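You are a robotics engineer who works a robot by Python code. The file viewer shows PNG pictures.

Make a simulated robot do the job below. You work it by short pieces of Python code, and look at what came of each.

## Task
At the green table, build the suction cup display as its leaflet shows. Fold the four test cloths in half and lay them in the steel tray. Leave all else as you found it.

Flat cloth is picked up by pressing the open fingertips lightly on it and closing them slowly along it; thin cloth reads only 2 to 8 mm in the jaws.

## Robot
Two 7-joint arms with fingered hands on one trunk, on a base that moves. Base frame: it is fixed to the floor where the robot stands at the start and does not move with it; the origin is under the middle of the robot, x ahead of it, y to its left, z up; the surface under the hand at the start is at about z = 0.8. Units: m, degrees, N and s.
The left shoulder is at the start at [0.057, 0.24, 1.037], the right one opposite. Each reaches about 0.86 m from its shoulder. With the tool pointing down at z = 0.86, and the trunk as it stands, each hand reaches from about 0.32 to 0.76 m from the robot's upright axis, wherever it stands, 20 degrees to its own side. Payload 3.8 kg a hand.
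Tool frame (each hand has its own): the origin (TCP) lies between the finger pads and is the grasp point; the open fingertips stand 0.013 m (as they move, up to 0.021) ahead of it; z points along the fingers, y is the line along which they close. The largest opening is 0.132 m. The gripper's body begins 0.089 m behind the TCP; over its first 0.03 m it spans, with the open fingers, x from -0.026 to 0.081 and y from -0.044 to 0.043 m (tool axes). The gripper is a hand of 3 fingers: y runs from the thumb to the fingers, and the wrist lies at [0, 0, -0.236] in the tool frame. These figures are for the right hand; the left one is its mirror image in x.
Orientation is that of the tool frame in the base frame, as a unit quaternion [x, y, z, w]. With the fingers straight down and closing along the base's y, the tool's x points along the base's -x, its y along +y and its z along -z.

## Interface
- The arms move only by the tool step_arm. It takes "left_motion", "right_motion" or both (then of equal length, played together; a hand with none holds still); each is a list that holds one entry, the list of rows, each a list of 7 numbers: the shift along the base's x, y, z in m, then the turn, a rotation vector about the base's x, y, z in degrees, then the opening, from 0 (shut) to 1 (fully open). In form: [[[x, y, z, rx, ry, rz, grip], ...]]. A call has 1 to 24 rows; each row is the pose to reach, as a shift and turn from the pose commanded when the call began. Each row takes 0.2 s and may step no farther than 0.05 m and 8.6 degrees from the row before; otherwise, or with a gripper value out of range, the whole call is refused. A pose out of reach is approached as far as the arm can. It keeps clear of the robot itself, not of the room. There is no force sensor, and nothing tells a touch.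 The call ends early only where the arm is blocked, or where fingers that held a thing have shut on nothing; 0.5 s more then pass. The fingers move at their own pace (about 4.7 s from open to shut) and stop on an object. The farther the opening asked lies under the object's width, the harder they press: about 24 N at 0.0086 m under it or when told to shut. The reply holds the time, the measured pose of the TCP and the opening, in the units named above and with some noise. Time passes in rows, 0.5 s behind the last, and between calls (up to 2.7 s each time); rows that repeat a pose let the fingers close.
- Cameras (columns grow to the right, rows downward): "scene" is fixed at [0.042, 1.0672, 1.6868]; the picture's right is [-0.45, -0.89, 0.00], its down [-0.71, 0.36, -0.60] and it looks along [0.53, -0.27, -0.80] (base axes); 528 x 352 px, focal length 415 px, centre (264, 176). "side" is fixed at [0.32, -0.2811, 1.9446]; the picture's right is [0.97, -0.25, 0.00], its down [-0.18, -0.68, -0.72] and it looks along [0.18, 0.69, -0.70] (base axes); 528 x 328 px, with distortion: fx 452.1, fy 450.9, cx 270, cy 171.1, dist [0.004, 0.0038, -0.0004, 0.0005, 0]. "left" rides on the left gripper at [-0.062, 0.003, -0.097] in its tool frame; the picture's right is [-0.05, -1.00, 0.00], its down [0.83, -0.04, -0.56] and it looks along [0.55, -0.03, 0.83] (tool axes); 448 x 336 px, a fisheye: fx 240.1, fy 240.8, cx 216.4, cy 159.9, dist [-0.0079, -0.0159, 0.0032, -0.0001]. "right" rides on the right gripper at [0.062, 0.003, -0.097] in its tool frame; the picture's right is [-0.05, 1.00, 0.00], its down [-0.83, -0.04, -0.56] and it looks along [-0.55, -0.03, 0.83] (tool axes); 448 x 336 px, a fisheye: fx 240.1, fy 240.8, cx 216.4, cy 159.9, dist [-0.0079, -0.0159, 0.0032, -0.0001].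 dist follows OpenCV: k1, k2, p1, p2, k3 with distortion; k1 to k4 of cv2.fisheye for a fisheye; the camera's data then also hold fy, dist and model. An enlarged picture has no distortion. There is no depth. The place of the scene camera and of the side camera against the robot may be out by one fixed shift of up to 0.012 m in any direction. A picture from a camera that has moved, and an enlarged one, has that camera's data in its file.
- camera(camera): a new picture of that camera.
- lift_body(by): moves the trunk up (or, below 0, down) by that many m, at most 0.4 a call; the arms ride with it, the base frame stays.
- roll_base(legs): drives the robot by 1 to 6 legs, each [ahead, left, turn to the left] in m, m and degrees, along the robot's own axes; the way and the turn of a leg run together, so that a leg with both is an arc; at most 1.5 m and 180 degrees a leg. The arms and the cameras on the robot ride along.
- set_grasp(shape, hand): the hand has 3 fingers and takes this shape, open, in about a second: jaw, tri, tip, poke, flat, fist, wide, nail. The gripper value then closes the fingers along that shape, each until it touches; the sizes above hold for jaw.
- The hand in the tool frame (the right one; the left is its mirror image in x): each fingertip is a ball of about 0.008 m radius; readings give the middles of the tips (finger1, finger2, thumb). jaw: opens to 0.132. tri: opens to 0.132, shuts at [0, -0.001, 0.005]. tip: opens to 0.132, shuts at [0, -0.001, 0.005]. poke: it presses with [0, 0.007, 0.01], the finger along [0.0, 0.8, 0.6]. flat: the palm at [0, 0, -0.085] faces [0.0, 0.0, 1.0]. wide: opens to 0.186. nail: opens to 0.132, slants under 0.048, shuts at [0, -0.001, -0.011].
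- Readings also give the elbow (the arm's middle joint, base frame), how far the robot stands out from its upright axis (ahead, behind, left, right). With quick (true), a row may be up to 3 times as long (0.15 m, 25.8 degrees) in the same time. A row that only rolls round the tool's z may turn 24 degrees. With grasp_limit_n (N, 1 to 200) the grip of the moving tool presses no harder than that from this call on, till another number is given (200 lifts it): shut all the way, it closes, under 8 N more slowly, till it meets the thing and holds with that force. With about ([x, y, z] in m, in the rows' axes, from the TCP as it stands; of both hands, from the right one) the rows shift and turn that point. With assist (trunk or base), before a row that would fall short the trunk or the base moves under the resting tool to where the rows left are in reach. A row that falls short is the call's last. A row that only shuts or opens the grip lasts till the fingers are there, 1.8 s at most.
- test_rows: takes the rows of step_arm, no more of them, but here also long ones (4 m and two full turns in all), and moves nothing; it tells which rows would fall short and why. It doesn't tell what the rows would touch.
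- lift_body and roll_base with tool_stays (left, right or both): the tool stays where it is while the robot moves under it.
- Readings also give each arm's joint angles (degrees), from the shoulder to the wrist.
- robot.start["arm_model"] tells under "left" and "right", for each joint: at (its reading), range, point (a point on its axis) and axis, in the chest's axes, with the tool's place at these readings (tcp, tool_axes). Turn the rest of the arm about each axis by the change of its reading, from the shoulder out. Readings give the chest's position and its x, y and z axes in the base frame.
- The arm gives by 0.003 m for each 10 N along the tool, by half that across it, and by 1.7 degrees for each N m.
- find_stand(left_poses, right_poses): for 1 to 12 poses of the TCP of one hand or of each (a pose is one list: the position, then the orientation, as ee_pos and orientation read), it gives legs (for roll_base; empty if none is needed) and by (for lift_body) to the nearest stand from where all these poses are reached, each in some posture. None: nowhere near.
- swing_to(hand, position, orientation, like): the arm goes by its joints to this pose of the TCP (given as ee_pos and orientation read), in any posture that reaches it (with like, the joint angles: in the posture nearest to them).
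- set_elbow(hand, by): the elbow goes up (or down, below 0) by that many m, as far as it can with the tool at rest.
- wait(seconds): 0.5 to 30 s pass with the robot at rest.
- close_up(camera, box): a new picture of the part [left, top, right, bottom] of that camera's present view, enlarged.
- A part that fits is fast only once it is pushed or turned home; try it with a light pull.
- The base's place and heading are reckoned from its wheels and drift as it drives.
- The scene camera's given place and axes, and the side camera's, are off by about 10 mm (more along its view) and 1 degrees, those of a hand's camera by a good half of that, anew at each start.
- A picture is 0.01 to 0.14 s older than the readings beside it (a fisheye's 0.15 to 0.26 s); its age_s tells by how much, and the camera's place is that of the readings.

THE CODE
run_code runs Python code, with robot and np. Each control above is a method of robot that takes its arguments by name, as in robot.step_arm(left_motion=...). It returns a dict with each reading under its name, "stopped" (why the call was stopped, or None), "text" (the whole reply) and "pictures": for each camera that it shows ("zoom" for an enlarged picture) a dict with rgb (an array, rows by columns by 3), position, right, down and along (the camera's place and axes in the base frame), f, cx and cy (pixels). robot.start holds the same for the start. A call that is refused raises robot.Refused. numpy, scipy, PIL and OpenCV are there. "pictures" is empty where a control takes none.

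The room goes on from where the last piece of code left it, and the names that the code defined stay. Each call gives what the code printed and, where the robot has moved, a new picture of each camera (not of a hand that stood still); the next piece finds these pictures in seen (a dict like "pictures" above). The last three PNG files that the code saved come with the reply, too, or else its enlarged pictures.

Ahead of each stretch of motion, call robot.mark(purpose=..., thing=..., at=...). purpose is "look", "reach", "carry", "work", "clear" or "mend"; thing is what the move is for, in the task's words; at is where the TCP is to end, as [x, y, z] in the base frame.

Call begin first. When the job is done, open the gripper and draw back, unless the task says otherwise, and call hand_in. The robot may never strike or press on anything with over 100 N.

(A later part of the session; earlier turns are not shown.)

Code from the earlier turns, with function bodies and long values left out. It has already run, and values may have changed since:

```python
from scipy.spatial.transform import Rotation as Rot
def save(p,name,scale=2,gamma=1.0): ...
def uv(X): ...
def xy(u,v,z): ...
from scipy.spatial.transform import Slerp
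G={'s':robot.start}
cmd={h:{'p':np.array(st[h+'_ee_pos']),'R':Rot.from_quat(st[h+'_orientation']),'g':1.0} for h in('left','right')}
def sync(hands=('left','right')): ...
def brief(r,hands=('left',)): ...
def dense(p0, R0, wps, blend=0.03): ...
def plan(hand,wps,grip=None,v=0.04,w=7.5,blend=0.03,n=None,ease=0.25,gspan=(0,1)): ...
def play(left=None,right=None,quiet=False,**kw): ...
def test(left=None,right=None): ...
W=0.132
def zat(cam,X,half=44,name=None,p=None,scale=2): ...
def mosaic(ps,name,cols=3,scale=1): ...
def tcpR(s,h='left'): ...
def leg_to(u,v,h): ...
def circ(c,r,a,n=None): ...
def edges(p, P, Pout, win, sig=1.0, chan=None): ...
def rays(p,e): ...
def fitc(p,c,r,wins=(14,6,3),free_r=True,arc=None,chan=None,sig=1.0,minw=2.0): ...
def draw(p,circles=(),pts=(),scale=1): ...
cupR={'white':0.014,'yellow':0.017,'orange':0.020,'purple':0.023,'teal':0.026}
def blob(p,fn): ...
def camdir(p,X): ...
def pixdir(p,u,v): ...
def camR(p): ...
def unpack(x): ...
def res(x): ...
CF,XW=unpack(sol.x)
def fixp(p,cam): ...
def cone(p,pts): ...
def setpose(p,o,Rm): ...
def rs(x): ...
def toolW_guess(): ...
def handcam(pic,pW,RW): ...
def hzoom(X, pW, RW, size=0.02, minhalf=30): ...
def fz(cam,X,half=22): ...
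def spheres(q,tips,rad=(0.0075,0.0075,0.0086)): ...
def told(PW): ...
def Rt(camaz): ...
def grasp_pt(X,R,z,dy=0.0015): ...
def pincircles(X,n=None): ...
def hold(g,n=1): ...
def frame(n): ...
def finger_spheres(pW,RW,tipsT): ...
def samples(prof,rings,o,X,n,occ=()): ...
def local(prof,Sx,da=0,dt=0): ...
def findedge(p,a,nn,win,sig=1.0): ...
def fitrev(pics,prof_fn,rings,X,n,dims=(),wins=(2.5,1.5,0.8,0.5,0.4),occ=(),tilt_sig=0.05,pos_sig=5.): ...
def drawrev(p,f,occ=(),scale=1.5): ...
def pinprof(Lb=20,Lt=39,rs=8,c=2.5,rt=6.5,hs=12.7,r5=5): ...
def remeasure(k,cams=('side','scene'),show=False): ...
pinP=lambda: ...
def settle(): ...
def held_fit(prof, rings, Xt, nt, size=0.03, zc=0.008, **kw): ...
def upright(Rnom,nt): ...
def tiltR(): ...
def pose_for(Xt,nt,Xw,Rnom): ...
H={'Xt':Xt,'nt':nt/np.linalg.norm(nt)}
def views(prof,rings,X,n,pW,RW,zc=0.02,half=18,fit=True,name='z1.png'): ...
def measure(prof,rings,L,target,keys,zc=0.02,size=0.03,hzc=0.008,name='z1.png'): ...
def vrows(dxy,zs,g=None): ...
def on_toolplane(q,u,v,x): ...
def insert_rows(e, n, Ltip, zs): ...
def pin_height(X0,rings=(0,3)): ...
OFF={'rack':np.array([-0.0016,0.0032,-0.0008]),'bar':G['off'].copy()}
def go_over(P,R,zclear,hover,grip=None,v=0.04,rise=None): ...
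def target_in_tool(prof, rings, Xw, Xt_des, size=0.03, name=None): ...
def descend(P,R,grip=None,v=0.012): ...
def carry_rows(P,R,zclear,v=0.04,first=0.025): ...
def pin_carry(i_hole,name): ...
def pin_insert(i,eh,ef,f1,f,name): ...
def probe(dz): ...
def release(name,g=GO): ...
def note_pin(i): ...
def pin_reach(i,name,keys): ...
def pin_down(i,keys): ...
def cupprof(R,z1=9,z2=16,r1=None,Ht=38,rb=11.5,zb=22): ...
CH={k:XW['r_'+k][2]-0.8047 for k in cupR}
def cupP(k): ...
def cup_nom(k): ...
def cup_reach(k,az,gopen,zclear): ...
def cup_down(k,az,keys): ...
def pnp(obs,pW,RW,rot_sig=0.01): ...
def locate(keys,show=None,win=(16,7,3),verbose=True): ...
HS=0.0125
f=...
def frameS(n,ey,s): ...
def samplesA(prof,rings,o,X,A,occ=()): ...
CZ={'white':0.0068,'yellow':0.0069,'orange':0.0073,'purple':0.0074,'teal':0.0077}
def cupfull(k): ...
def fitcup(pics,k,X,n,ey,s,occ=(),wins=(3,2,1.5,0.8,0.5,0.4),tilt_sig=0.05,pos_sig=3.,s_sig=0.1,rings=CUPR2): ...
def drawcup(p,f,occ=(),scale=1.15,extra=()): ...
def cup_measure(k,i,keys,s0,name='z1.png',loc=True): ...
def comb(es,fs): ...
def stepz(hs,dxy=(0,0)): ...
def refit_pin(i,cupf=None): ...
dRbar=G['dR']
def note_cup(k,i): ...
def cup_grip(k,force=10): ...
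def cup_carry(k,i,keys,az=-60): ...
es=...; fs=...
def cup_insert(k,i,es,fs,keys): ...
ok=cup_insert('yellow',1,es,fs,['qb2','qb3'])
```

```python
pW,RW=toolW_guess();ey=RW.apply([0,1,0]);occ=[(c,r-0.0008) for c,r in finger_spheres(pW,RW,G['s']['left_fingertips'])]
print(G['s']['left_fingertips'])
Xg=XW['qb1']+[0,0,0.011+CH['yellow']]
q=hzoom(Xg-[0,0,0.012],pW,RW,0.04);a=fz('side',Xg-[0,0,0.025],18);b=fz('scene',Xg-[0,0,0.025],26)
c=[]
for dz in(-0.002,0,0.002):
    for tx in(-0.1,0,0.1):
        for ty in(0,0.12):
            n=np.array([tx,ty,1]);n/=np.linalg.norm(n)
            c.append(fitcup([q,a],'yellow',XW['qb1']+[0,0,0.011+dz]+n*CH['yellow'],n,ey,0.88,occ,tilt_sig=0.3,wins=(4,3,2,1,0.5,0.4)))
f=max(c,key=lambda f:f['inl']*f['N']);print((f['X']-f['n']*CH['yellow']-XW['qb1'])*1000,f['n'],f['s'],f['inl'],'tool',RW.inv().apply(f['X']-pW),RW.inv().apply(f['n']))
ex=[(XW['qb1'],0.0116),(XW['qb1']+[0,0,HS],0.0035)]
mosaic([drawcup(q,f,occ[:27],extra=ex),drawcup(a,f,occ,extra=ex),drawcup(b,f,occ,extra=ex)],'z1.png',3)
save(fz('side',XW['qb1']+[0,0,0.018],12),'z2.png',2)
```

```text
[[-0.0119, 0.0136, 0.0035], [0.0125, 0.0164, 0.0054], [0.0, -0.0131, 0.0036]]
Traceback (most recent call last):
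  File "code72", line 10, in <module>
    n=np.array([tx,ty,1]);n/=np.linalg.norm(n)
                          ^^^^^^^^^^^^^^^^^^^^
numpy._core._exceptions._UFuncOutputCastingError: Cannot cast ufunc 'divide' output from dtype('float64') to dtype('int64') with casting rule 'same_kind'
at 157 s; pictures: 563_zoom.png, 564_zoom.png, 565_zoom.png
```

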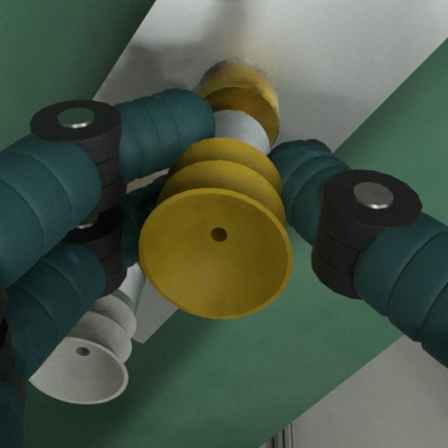

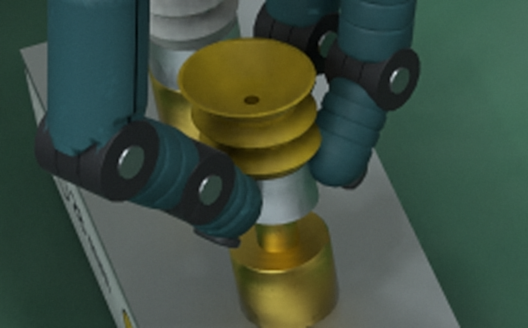

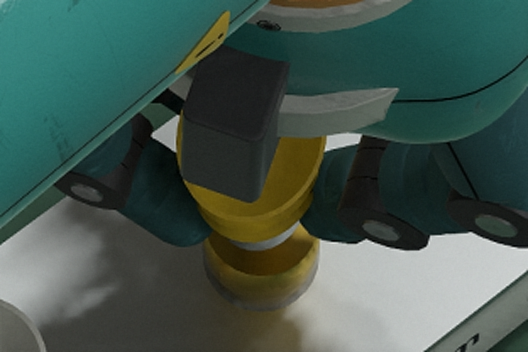

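```python
c=[]
for dz in(0,0.003):
    for tx in(-0.1,0.,0.1):
        for ty in(0.,0.12):
            n=np.array([tx,ty,1.]);n/=np.linalg.norm(n)
            c.append(fitcup([q,a],'yellow',XW['qb1']+[0,0,0.011+dz]+n*CH['yellow'],n,ey,0.88,occ,tilt_sig=0.3,wins=(4,3,2,1,0.5,0.4)))
f=max(c,key=lambda f:f['inl']*f['N']);print((f['X']-f['n']*CH['yellow']-XW['qb1'])*1000,f['n'],f['s'],f['inl'],'tool',RW.inv().apply(f['X']-pW),RW.inv().apply(f['n']))
ex=[(XW['qb1'],0.0116),(XW['qb1']+[0,0,HS],0.0035)]
mosaic([drawcup(q,f,occ[:27],extra=ex),drawcup(a,f,occ,extra=ex),drawcup(b,f,occ,extra=ex)],'z1.png',3)
save(fz('side',XW['qb1']+[0,0,0.018],12),'z2.png',2)
```

```text
[ 0.7614  0.0709 11.7741] [-0.0214  0.0575  0.9981] 0.844286193942718 0.8338926174496645 tool [ 0.0018  0.0049 -0.0234] [ 0.029   0.0618 -0.9977]
at 157 s; pictures: z1.png, z2.png
```

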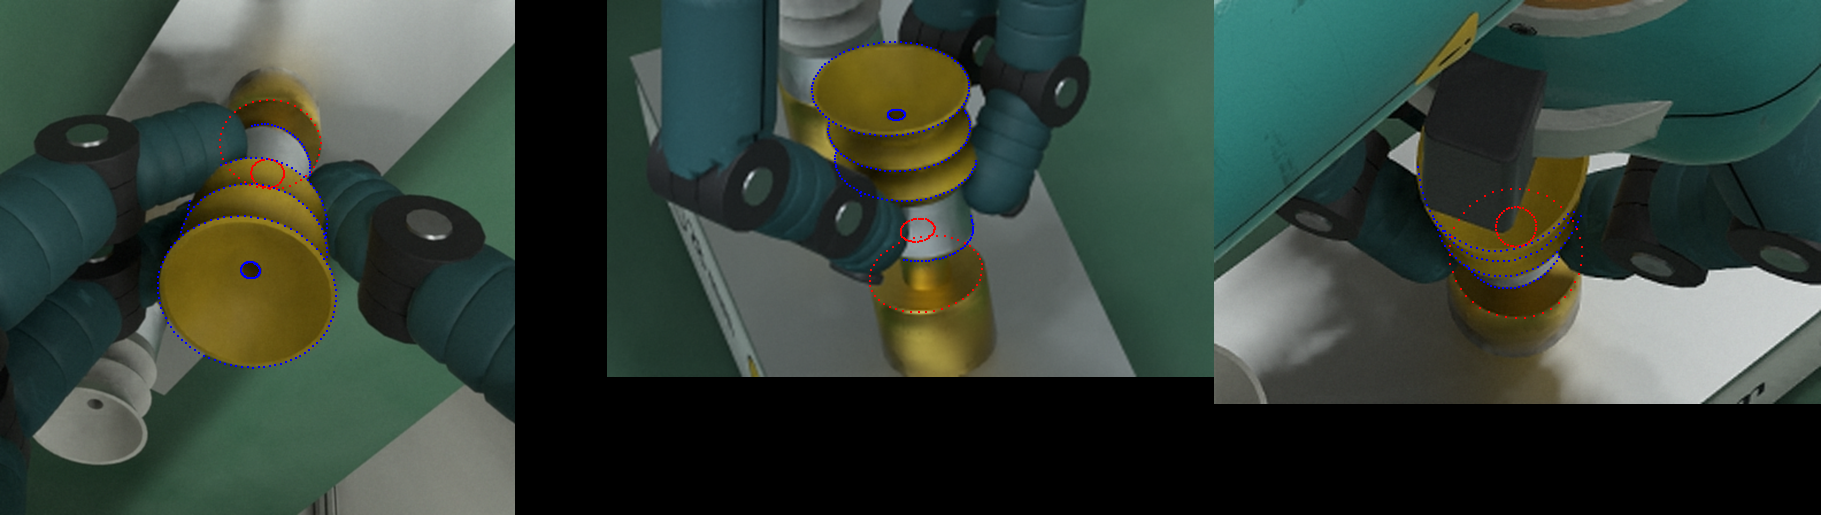

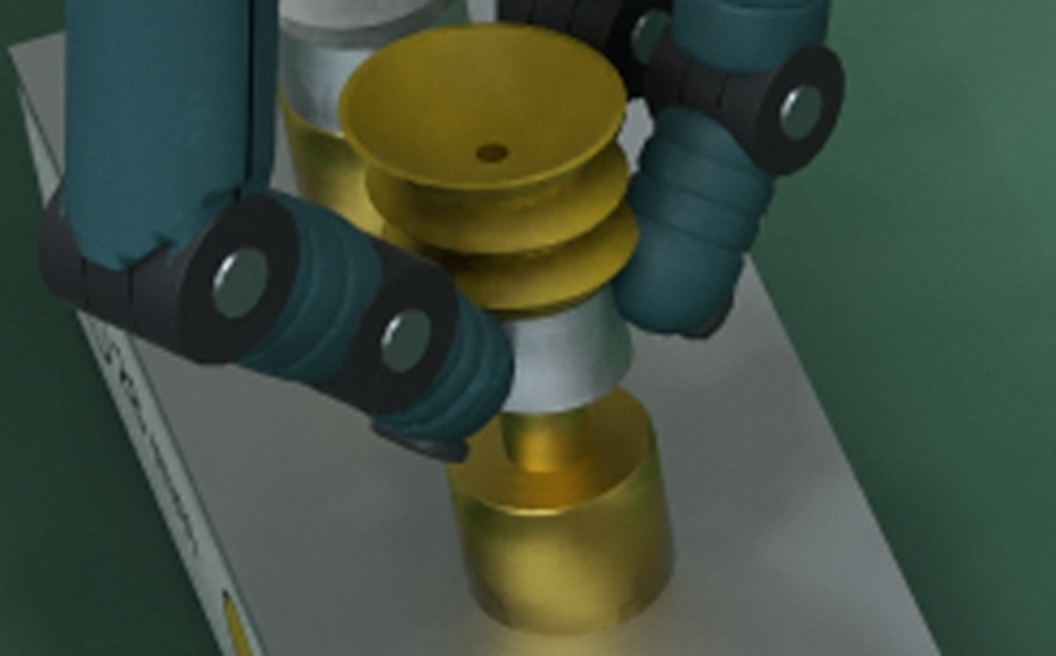

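```python
H['Xt'],H['nt'],H['s']=RW.inv().apply(f['X']-pW),RW.inv().apply(f['n']),f['s']
e=f['X']-f['n']*CH['yellow']-XW['qb1']
rows=insert_rows(e,f['n'],CH['yellow'],[0.0113,0.0105])
robot.mark(purpose='mend',thing='yellow suction cup stuck on its spigot',at=list(map(float,cmd['left']['p']+rows[-1][:3])))
r=play(left=rows,grasp_limit_n=3);G['s']=robot.wait(seconds=1.0);print(G['s']['left_width'],G['s']['left_fingertips'])
es,fs=cup_measure('yellow',1,['qb2','qb3'],0.92)
```

```text
t 157.5 stopped None | left p [0.3098 0.9115 0.8799] (cmd [0.3095 0.9114 0.8796]) z-axis [ 0.02   0.072 -0.997] w 0.0151 q [ 93 111 -51 134 -72  90 -59] elbow(uv) [0.48 1.1  1.13] | base [-0.1709, 0.7691, -27.4] chest [-0.1236, 0.7468, 1.0299]
0.0151 [[-0.0125, 0.0158, 0.0047], [0.0125, 0.0164, 0.0054], [0.0003, -0.0148, 0.0037]]
locate ['qb2'] shift [-0.17  0.12 -0.13] off [-3.11  0.91 -0.66] dR [-0.35 -0.5   0.29] rms 0.01 sd [0.36 0.23 0.9 ]
in tool [ 0.0026  0.0043 -0.0214] [ 0.0248  0.0476 -0.9986] squash 0.908
hand  base-pin top [-0.47  1.34  8.41] [-0.011 -0.015  1.   ] 0.87 306
fixed base-pin top [0.25 0.3  9.66] [-0.022 -0.     1.   ] 0.82 461
all   base-pin top [0.28 0.39 9.48] [-0.021 -0.003  1.   ] 0.72 762
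at 158 s; pictures: scene, left, side, z1.png
```

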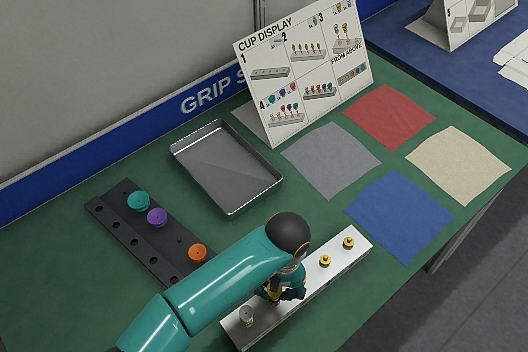

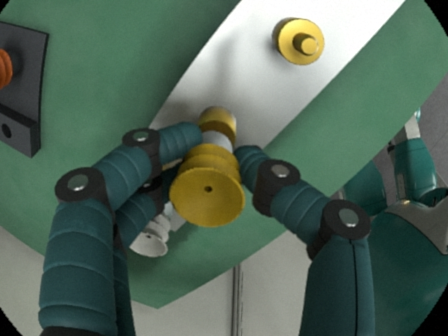

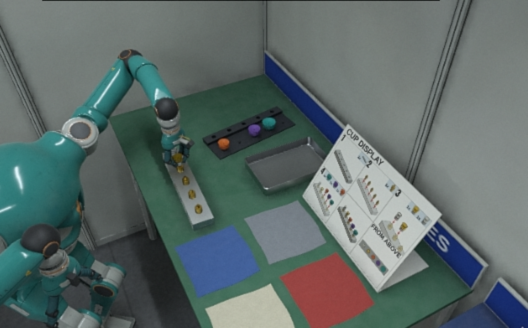

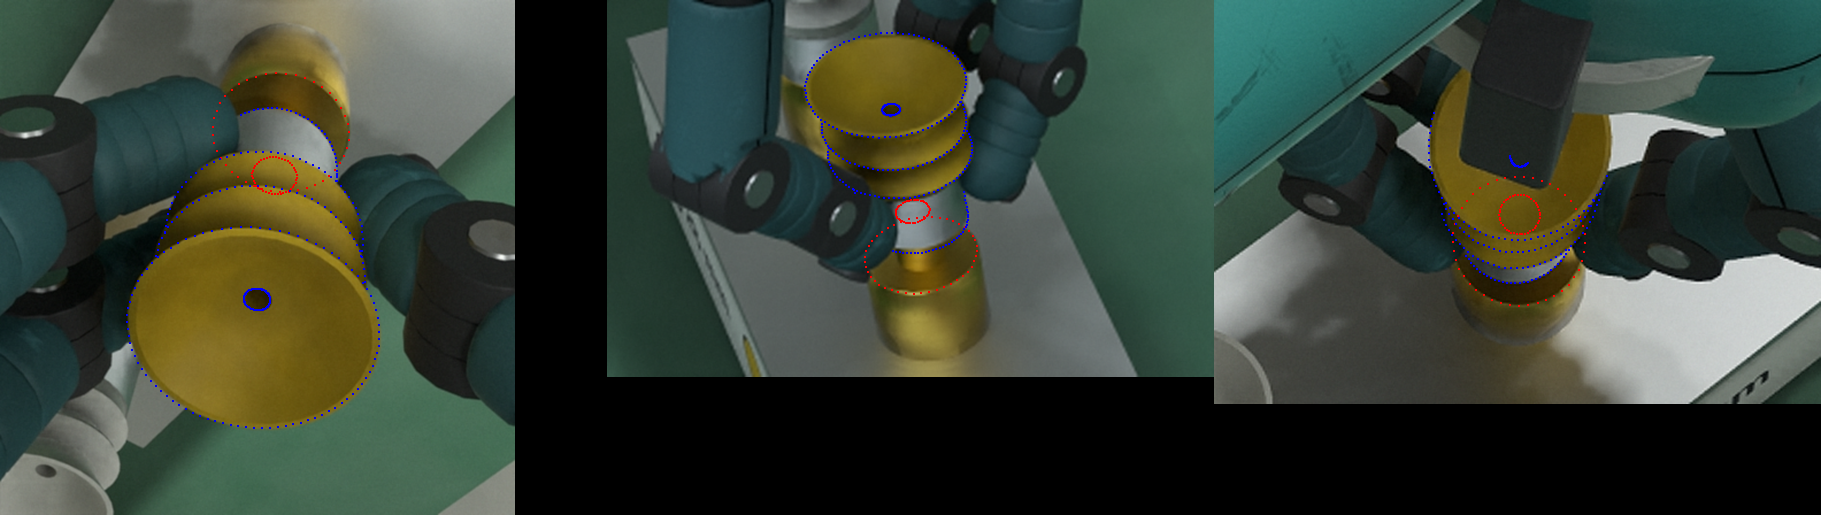

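```python
r=play(left=vrows([0,0],[-0.002,-0.004]));settle()
es,fs=cup_measure('yellow',1,['qb2','qb3'],0.92)
```

```text
t 159.2 stopped None | left p [0.3095 0.9113 0.8757] (cmd [0.3095 0.9114 0.8756]) z-axis [ 0.02   0.072 -0.997] w 0.0151 q [ 93 111 -52 134 -73  89 -59] elbow(uv) [0.48 1.1  1.13] | base [-0.1709, 0.7691, -27.4] chest [-0.1235, 0.7468, 1.0299]
locate ['qb2'] shift [0.24 0.11 0.1 ] off [-2.87  1.03 -0.56] dR [-0.35 -0.5   0.29] rms 0.01 sd [0.36 0.22 0.87]
in tool [ 0.0026  0.0042 -0.0215] [ 0.0276  0.0493 -0.9984] squash 0.920
hand  base-pin top [-0.61  1.1   4.49] [-0.012 -0.012  1.   ] 0.89 308
fixed base-pin top [0.1  0.1  5.61] [-0.023  0.004  1.   ] 0.81 467
all   base-pin top [0.1  0.2  5.48] [-0.021  0.     1.   ] 0.77 760
at 160 s; pictures: scene, left, side, z1.png
```

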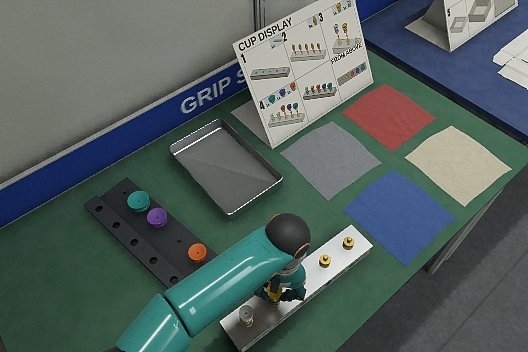

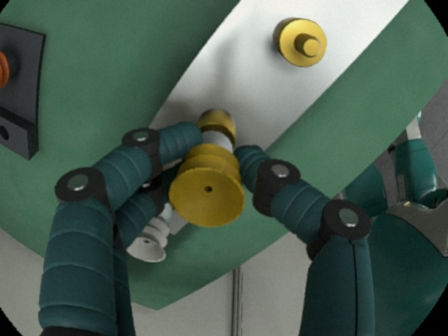

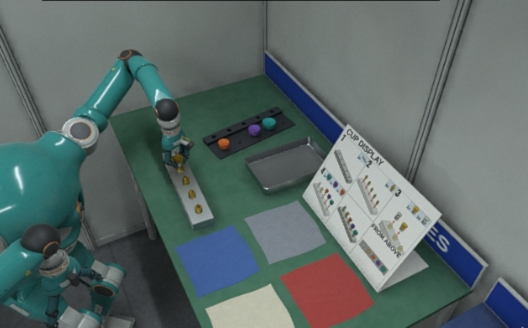

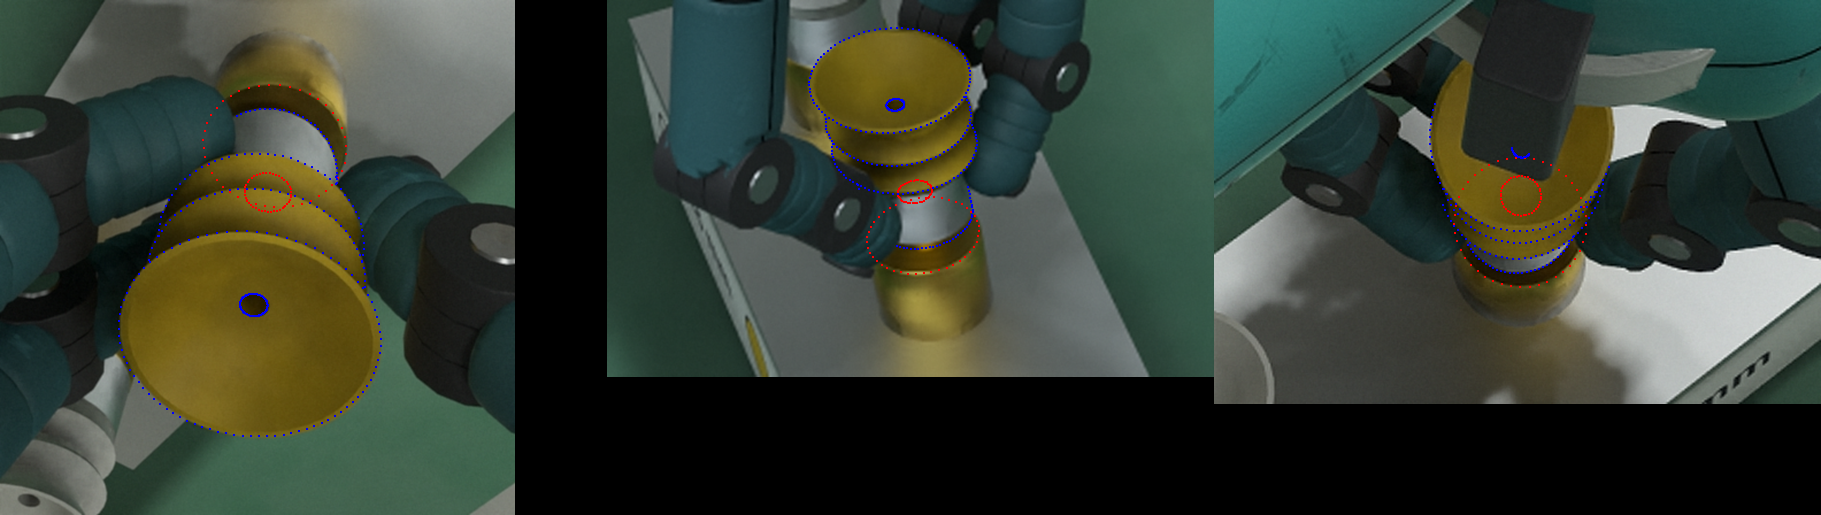

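```python
robot.mark(purpose='work',thing='yellow suction cup onto its pin',at=list(map(float,cmd['left']['p']-[0,0,0.0063])))
r=play(left=vrows([0,0],[-0.003,-0.006,-0.0078]));settle()
es,fs=cup_measure('yellow',1,['qb2','qb3'],0.94)
```

```text
t 160.5 stopped None | left p [0.31   0.9115 0.8681] (cmd [0.3095 0.9114 0.8678]) z-axis [ 0.022  0.071 -0.997] w 0.0148 q [ 92 111 -52 135 -74  88 -59] elbow(uv) [0.48 1.1  1.12] | base [-0.1709, 0.7691, -27.4] chest [-0.1236, 0.7468, 1.0299]
locate ['qb2'] shift [ 0.02 -0.22  0.04] off [-2.85  0.8  -0.52] dR [-0.35 -0.5   0.29] rms 0.00 sd [0.35 0.21 0.82]
in tool [ 0.0021  0.0048 -0.0223] [ 0.0147  0.0669 -0.9976] squash 0.921
hand  base-pin top [-0.31  0.9  -2.24] [ 0.011 -0.007  1.   ] 0.94 306
fixed base-pin top [ 0.57 -0.08 -1.17] [-0.007  0.007  1.   ] 0.86 463
all   base-pin top [ 0.56  0.1  -1.36] [-0.004  0.002  1.   ] 0.79 761
at 161 s; pictures: scene, left, side, z1.png
```

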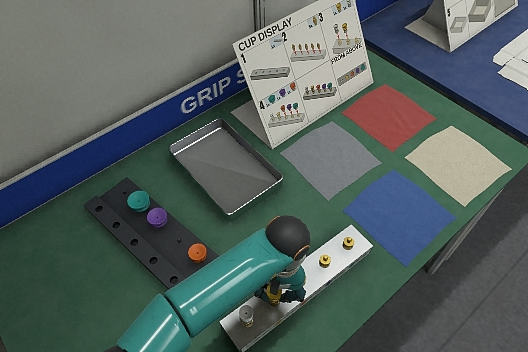

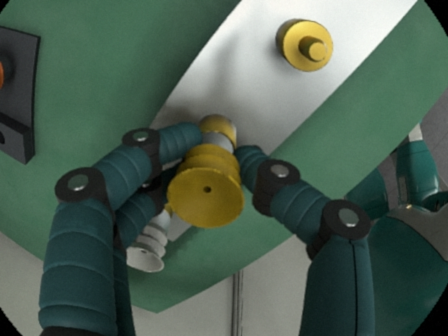

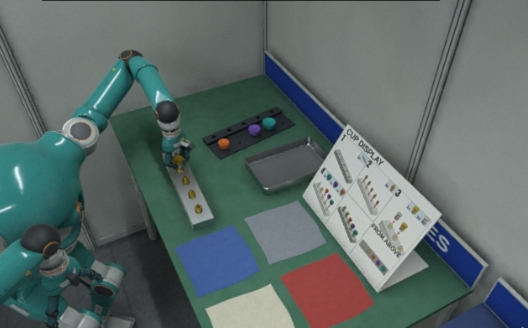

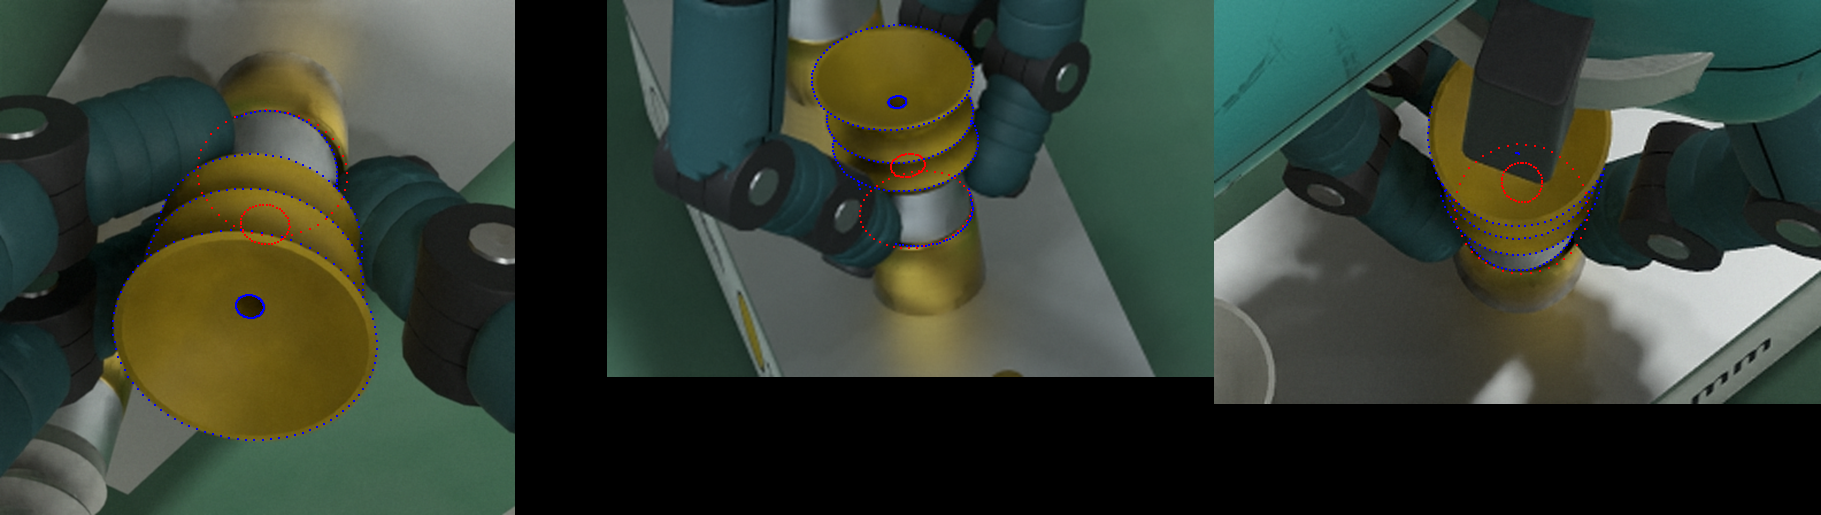

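```python
release('yellow suction cup',g=0.048/W);print(G['s']['left_width'])
if G['s']['left_width']<0.045: play(left=hold(0.048/W))
G['dR']=Rot.from_rotvec([-0.4,-0.63,0.33],degrees=True)
if cup_reach('orange',-30,0.047,0.92):
    mosaic(note_cup('yellow',1),'z3.png',2)
    ok=cup_down('orange',-30,['r_purple','c_purple','r_teal','c_teal','r_orange','c_orange','rh0','rh1','rh2']);print(ok)
```

```text
0.0481
10 True
t 164.7 stopped None | left p [0.4854 1.011  0.8752] (cmd [0.485  1.0111 0.8753]) z-axis [ 0.011  0.035 -0.999] w 0.0473 q [ 85 107 -53  93 -78  90 -68] elbow(uv) [0.5  1.08 1.1 ] | base [-0.1709, 0.7691, -27.4] chest [-0.1234, 0.7468, 1.0299]
yellow rim vs hole [ 1.    0.24 57.11] expected z 58.3 [-0.003  0.001  1.   ] round 0.995 0.87
locate ['r_orange', 'c_orange', 'rh1', 'rh2'] shift [ 0.17 -0.9  -0.03] off [-2.53  2.65 -0.59] dR [-0.44 -0.63  0.35] rms 0.21 sd [0.24 0.16 0.37]
cup seen at [ 0.03 -0.01 -0.11] 0.96
t 166.5 stopped None | left p [0.4851 1.0121 0.8326] (cmd [0.4849 1.012  0.8334]) z-axis [ 0.011  0.033 -0.999] w 0.0473 q [ 80 106 -55  94 -78  84 -67] elbow(uv) [0.5  1.09 1.1 ] | base [-0.1709, 0.7691, -27.4] chest [-0.1235, 0.7468, 1.0299]
in tool [-0.0005  0.0023 -0.011 ] want [-0.0005  0.0025 -0.011 ] 1.0
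True
at 167 s; pictures: scene, left, side, z3.png, z1.png, z2.png
```

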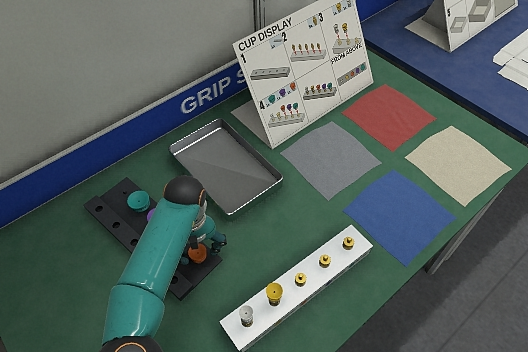

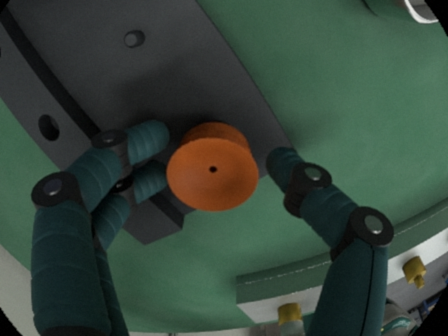

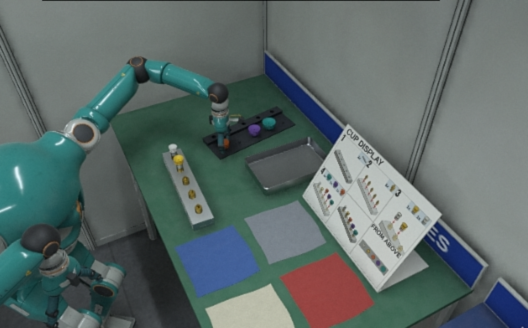

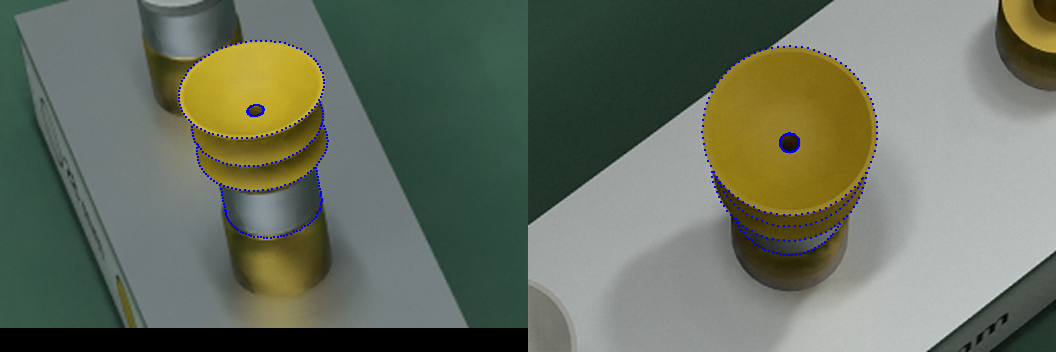

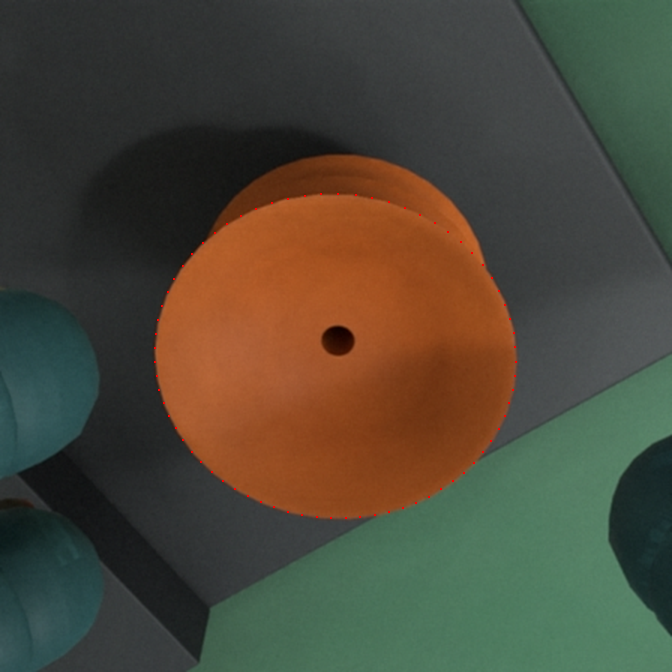

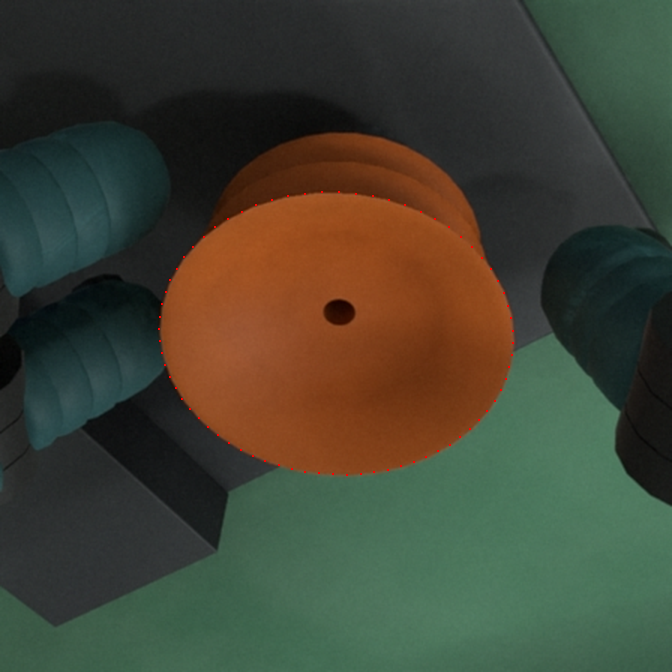

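```python
ok=cup_grip('orange',3);print(ok,G['s']['t'])
```

```text
grip 0.0299 [[-0.0118, 0.0238, 0.0056], [0.0115, 0.0236, 0.0056], [-0.0006, -0.0227, 0.0036]]
held [-0.0002  0.0027 -0.0103] [-0.0275  0.0408 -0.9988] squash 0.98 0.96
True 168.3
at 168 s; pictures: scene, left, side, z2.png
```

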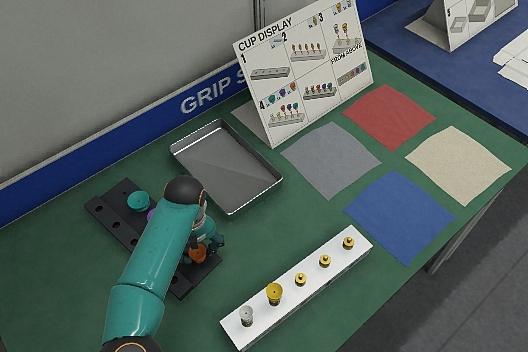

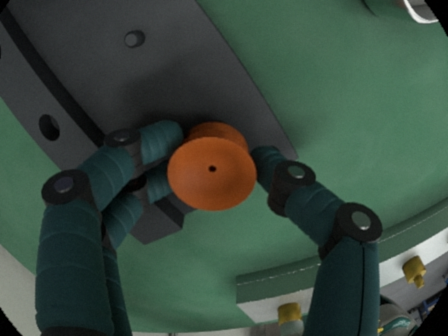

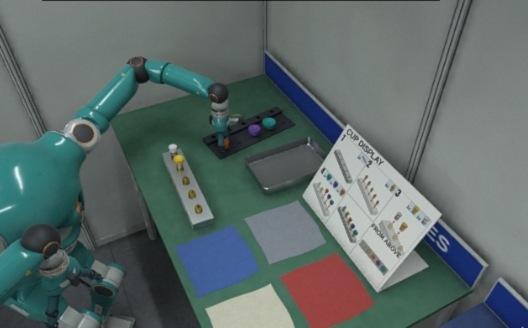

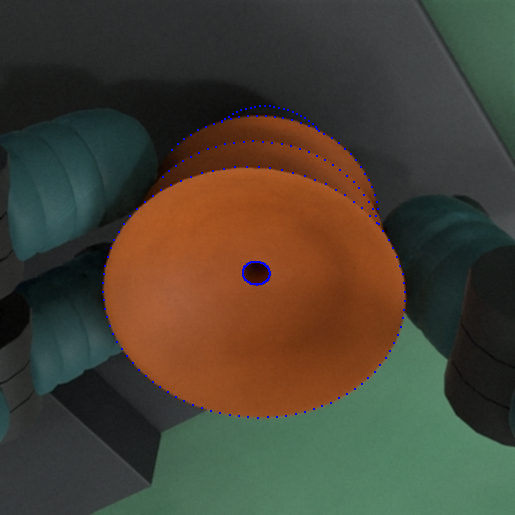

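```python
def held_cup(k):
    pW,RW=toolW_guess();ey=RW.apply([0,1,0]);occ=finger_spheres(pW,RW,G['s']['left_fingertips'])[:27]
    X=pW+RW.apply(H['Xt']);n=RW.apply(H['nt']);q=hzoom(X-n*0.012,pW,RW,max(0.03,cupR[k]*1.7))
    f1=max([fitcup([q],k,X,n,ey,s,occ) for s in(H['s'],H['s']-0.05)],key=lambda f:f['inl']*f['N'])
    Xt=RW.inv().apply(f1['X']-pW);d=np.linalg.norm(Xt-H['Xt'])
    H['Xt'],H['nt'],H['s']=Xt,RW.inv().apply(f1['n']),f1['s'];print('held',H['Xt'],H['nt'],'squash %.2f'%H['s'],round(f1['inl'],2))
    save(drawcup(q,f1,occ),'z2.png',1);return f1['inl']>0.8 and d<0.0025
def cup_carry(k,i,keys,az=-60):
    robot.mark(purpose='carry',thing=k+' suction cup',at=list(map(float,told(XW['qb%d'%i]+[0,0,0.028]))))
    play(left=vrows([0,0],[0.004,0.011,0.02]),quiet=True)
    if not held_cup(k): return None,None
    G['off']=OFF['bar'].copy();G['dR']=dRbar
    P,R=pose_for(H['Xt'],H['nt'],XW['qb%d'%i]+[0,0,HS+0.006+CH[k]],Rt(az))
    c=cmd['left']['p'];Rm=Slerp([0,1],Rot.concatenate([cmd['left']['R'],R]))(0.5)
    rows=plan('left',[(np.r_[c[:2],0.895],None),((c+P)/2*[1,1,0]+[0,0,0.92],Rm),(np.r_[P[:2],0.914],R),(P,R)],v=0.038,blend=0.015,ease=0.22)
    ok=len(rows)<=24 and test(left=rows);print(len(rows),ok)
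    if not ok: return None,None
    r=play(left=rows);settle()
    return cup_measure(k,i,keys,H['s'])
es,fs=cup_carry('orange',2,['qb3','qb4'])
```

```text
held [-0.0003  0.0024 -0.0104] [-0.0268  0.0327 -0.9991] squash 0.94 0.95
10 True
t 171.6 stopped None | left p [0.3223 0.8444 0.9015] (cmd [0.3218 0.8443 0.902 ]) z-axis [ 0.034  0.013 -0.999] w 0.0293 q [ 95  96 -43 128 -74  98 -50] elbow(uv) [0.53 1.04 1.09] | base [-0.1709, 0.7691, -27.4] chest [-0.1234, 0.7468, 1.0299]
locate ['qb3'] shift [-0.25  0.24 -0.15] off [-3.14  0.81 -0.82] dR [-0.35 -0.5   0.29] rms 0.01 sd [0.4  0.31 1.07]
in tool [-0.0003  0.0025 -0.0105] [-0.0258  0.0325 -0.9991] squash 0.933
hand  base-pin top [ 0.39  0.63 18.09] [-0.001 -0.002  1.   ] 0.97 278
fixed base-pin top [ 1.11  0.69 18.75] [-0.01   0.004  1.   ] 0.79 548
all   base-pin top [ 0.81  0.33 18.77] [-0.002  0.009  1.   ] 0.73 810
at 172 s; pictures: scene, left, side, z2.png, z1.png
```

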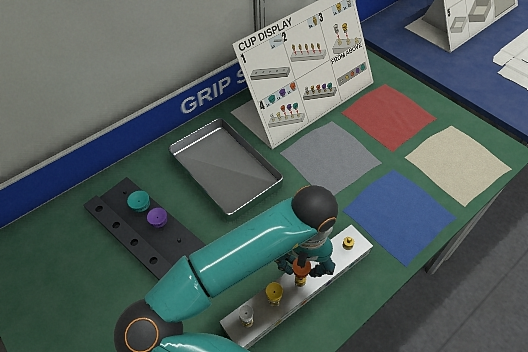

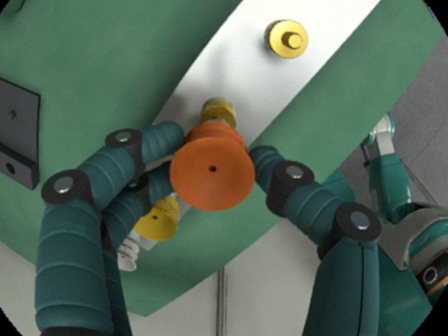

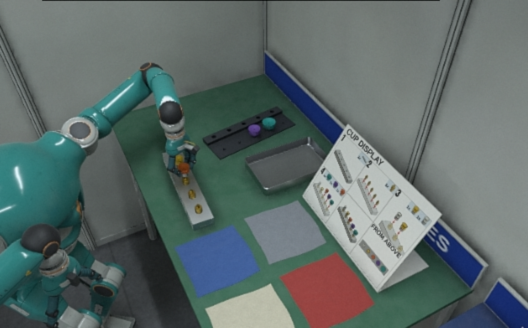

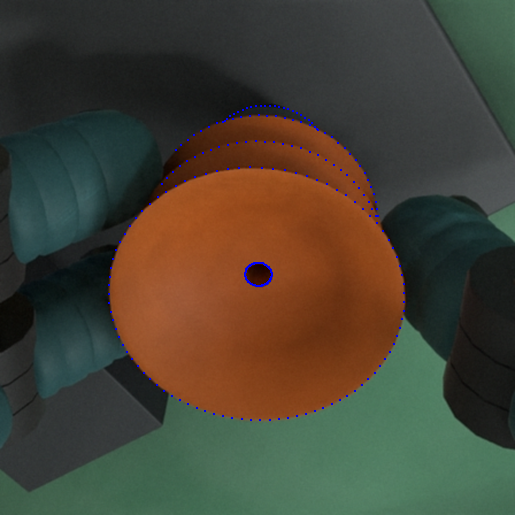

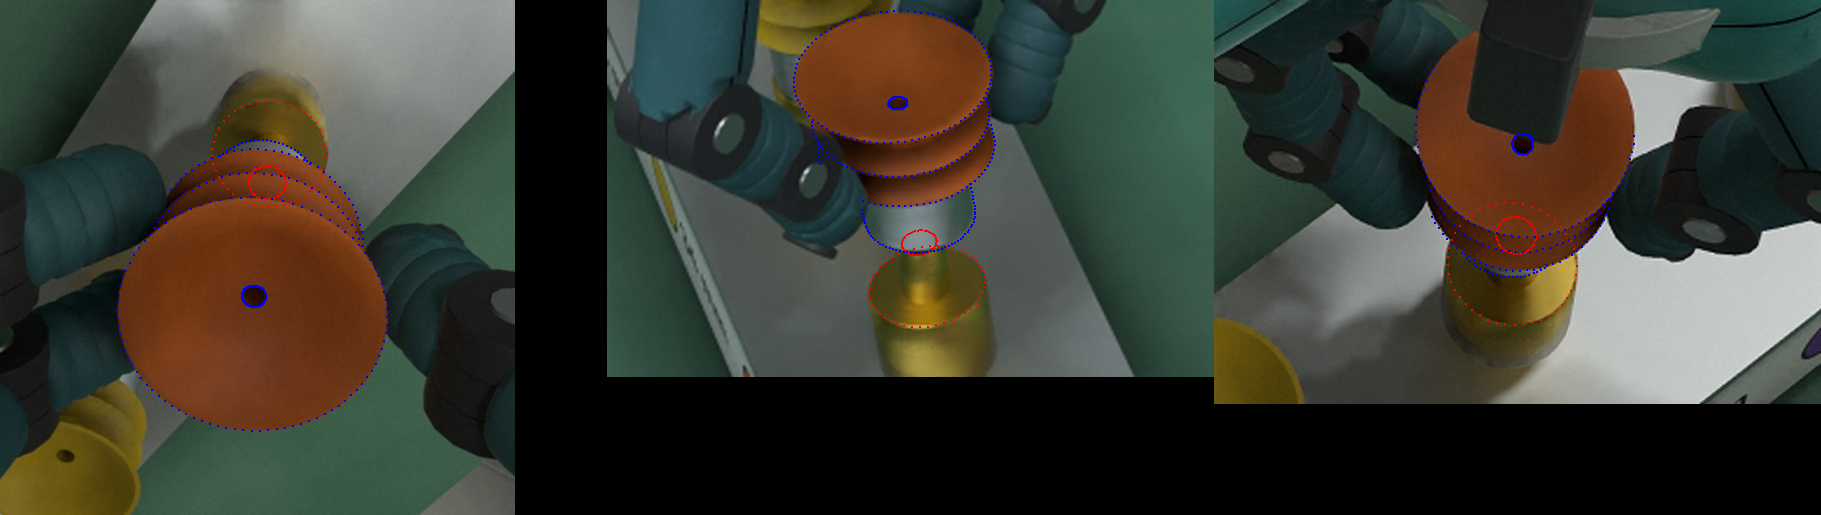

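```python
def cup_insert(k,i,es,fs,keys):
    e,n=comb(es,fs);OFF['bar']=G['off'].copy();z0=cmd['left']['p'][2]-e[2]
    rows=insert_rows(e,n,CH[k],[0.015,0.012,0.009,0.006])
    if not test(left=rows): return False
    robot.mark(purpose='work',thing=k+' suction cup onto its pin',at=[float(cmd['left']['p'][0]),float(cmd['left']['p'][1]),float(z0)])
    r=play(left=rows,quiet=True);settle();zt=H['Xt'][2]
    if not held_cup(k) or H['Xt'][2]<zt-0.0015:
        print('did not follow');cup_measure(k,i,keys,H['s']);return False
    r=play(left=vrows([0,0],[-0.004,-0.007,-0.0088]));settle()
    es2,fs2=cup_measure(k,i,keys,H['s'])
    return -0.003<np.median([x[2] for x in es2])<0.0
ok=cup_insert('orange',2,es,fs,['qb3','qb4']);print(ok)
```

```text
held [-0.0004  0.0025 -0.0105] [-0.0328  0.0301 -0.999 ] squash 0.93 0.97
t 174.6 stopped None | left p [0.3214 0.8437 0.8813] (cmd [0.3212 0.8436 0.8807]) z-axis [ 0.033  0.012 -0.999] w 0.0293 q [ 92  96 -44 130 -76  95 -50] elbow(uv) [0.53 1.04 1.08] | base [-0.1709, 0.7691, -27.4] chest [-0.1236, 0.7468, 1.03]
locate ['qb3'] shift [0.16 0.08 0.08] off [-2.97  0.89 -0.75] dR [-0.35 -0.5   0.29] rms 0.01 sd [0.36 0.26 0.93]
in tool [-0.0003  0.0026 -0.0108] [-0.0338  0.0302 -0.999 ] squash 0.930
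hand  base-pin top [-0.46  0.2  -1.97] [ 0.003 -0.01   1.   ] 0.95 278
fixed base-pin top [ 0.14  0.04 -1.16] [-0.008 -0.005  1.   ] 0.83 506
all   base-pin top [-0.05 -0.13 -1.25] [-0.001 -0.003  1.   ] 0.8 780
True
at 175 s; pictures: scene, left, side, z2.png, z1.png
```

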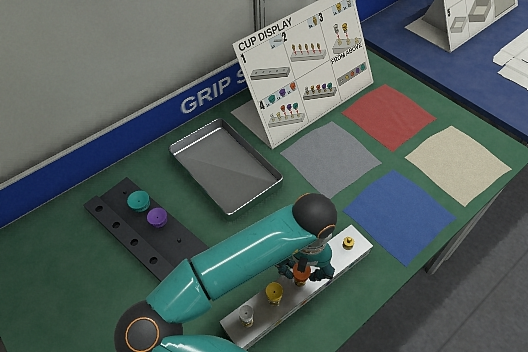

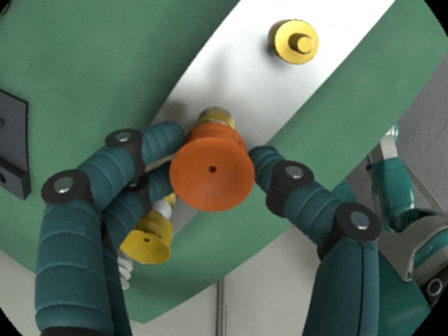

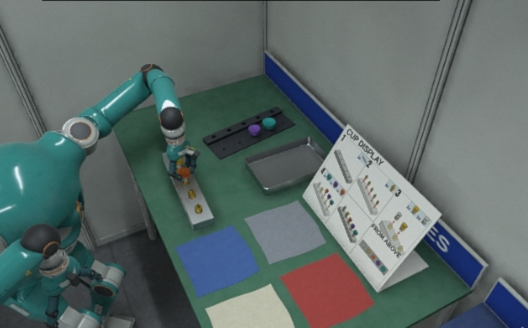

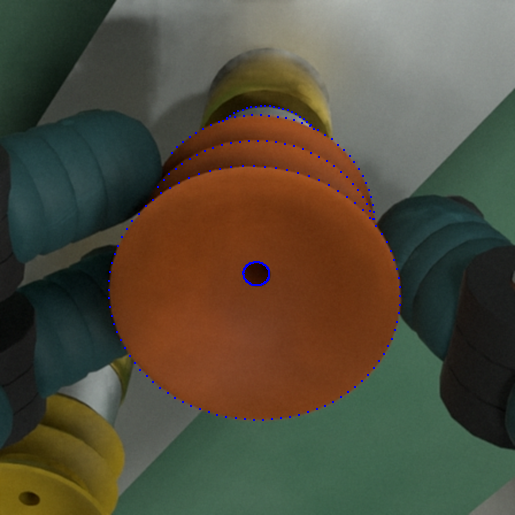

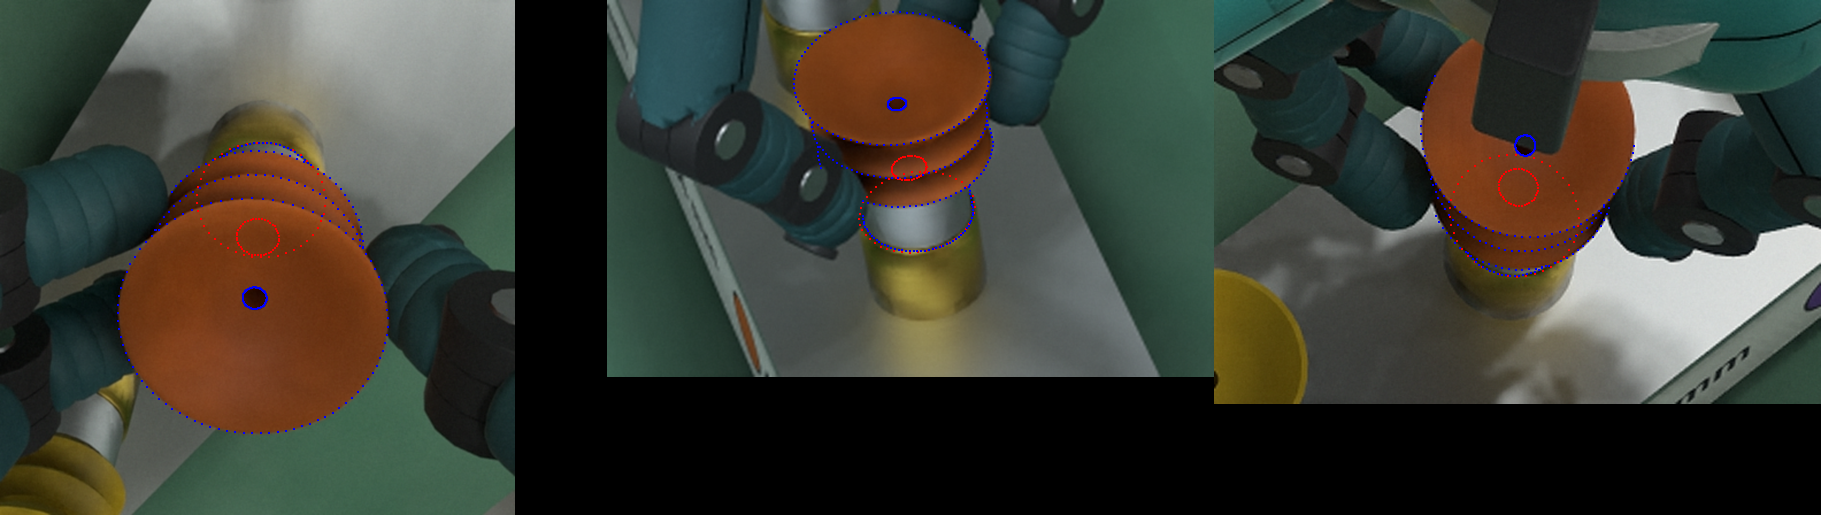

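```python
release('orange suction cup',g=0.049/W);print(G['s']['left_width'])
bx,by,bh=G['s']['robot x, y, heading'];b0=uv([bx,by,0]);SB2=(b0[0]+0.105,b0[1],bh-13.3);shift=xy(0.105,0,0)
G['off']=OFF['rack'].copy();G['dR']=Rot.from_rotvec([-0.4,-0.63,0.33],degrees=True)
Xt,nt=cup_nom('purple');P,R=pose_for(Xt,nt,XW['r_purple'],Rt(-10))
c=cmd['left']['p'];Pi=P-shift+[0,0,0.052]
Rm=Slerp([0,1],Rot.concatenate([cmd['left']['R'],R]))(0.5)
rows=plan('left',[(np.r_[c[:2],0.922],None),((c+Pi)/2*[1,1,0]+[0,0,0.925],Rm),(Pi,R)],v=0.04,blend=0.015,grip=0.054/W,gspan=(0.3,0.9))
ok=test(left=rows);print(len(rows),ok)
robot.mark(purpose='reach',thing='purple suction cup',at=list(map(float,P)))
if ok:
    r=play(left=rows)
    leg=leg_to(*SB2);leg[2]=0.0
    r=robot.roll_base(legs=[leg]);G['s']=r;settle();sync();brief(G['s']);print(uv(G['s']['robot x, y, heading']))
    mosaic(note_cup('orange',2),'z3.png',2)
    off0=G['off'].copy()
    locate(['r_purple','c_purple','r_teal','c_teal','rh0','rh1','rh2','rh3','rh4'])
    drift=G['off']-off0
    ok=cup_down('purple',-10,['r_purple','c_purple','r_teal','c_teal','rh0','rh1','rh2','rh3','rh4']);print(ok)
```

```text
0.0487
11 True
t 178.8 stopped None | left p [0.5139 1.0391 0.8851] (cmd [0.5139 1.0384 0.8856]) z-axis [-0.007  0.034 -0.999] w 0.0525 q [ 82 103 -47  81 -80  96 -55] elbow(uv) [0.51 1.07 1.09] | base [-0.1709, 0.7691, -27.4] chest [-0.1235, 0.7469, 1.0299]
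t 180.9 stopped None | left p [0.6156 1.0622 0.8855] (cmd [0.6156 1.0622 0.8855]) z-axis [-0.003  0.034 -0.999] w 0.0525 q [ 82 103 -47  81 -80  96 -55] elbow(uv) [0.61 1.07 1.09] | base [-0.0648, 0.7961, -27.5] chest [-0.0218, 0.7705, 1.03]
[  0.1201   0.7897 -27.5   ]
orange rim vs hole [ 0.31 -0.1  58.14] expected z 59.2 [-0.007  0.002  1.   ] round 0.999 0.88
locate ['r_purple', 'c_purple', 'r_teal', 'c_teal', 'rh0', 'rh1', 'rh3'] shift [0.07 0.66 0.05] off [-2.46  3.31 -0.54] dR [-0.39 -0.69  0.36] rms 0.24 sd [0.14 0.16 0.27]
locate ['r_purple', 'c_purple', 'r_teal', 'c_teal', 'rh0', 'rh1', 'rh3'] shift [-0.02 -0.01  0.01] off [-2.48  3.3  -0.53] dR [-0.39 -0.71  0.37] rms 0.25 sd [0.14 0.16 0.27]
cup seen at [-0.08  0.08 -0.05] 1.0
t 182.4 stopped None | left p [0.616  1.0623 0.8331] (cmd [0.616  1.062  0.8335]) z-axis [-0.005  0.034 -0.999] w 0.0525 q [ 77 102 -49  83 -80  88 -55] elbow(uv) [0.61 1.08 1.08] | base [-0.0648, 0.7961, -27.5] chest [-0.0217, 0.7705, 1.03]
in tool [-0.0003  0.0025 -0.0113] want [-0.0005  0.0023 -0.0115] 1.0
True
at 183 s; pictures: scene, right, left, side, z3.png, z1.png, z2.png
```

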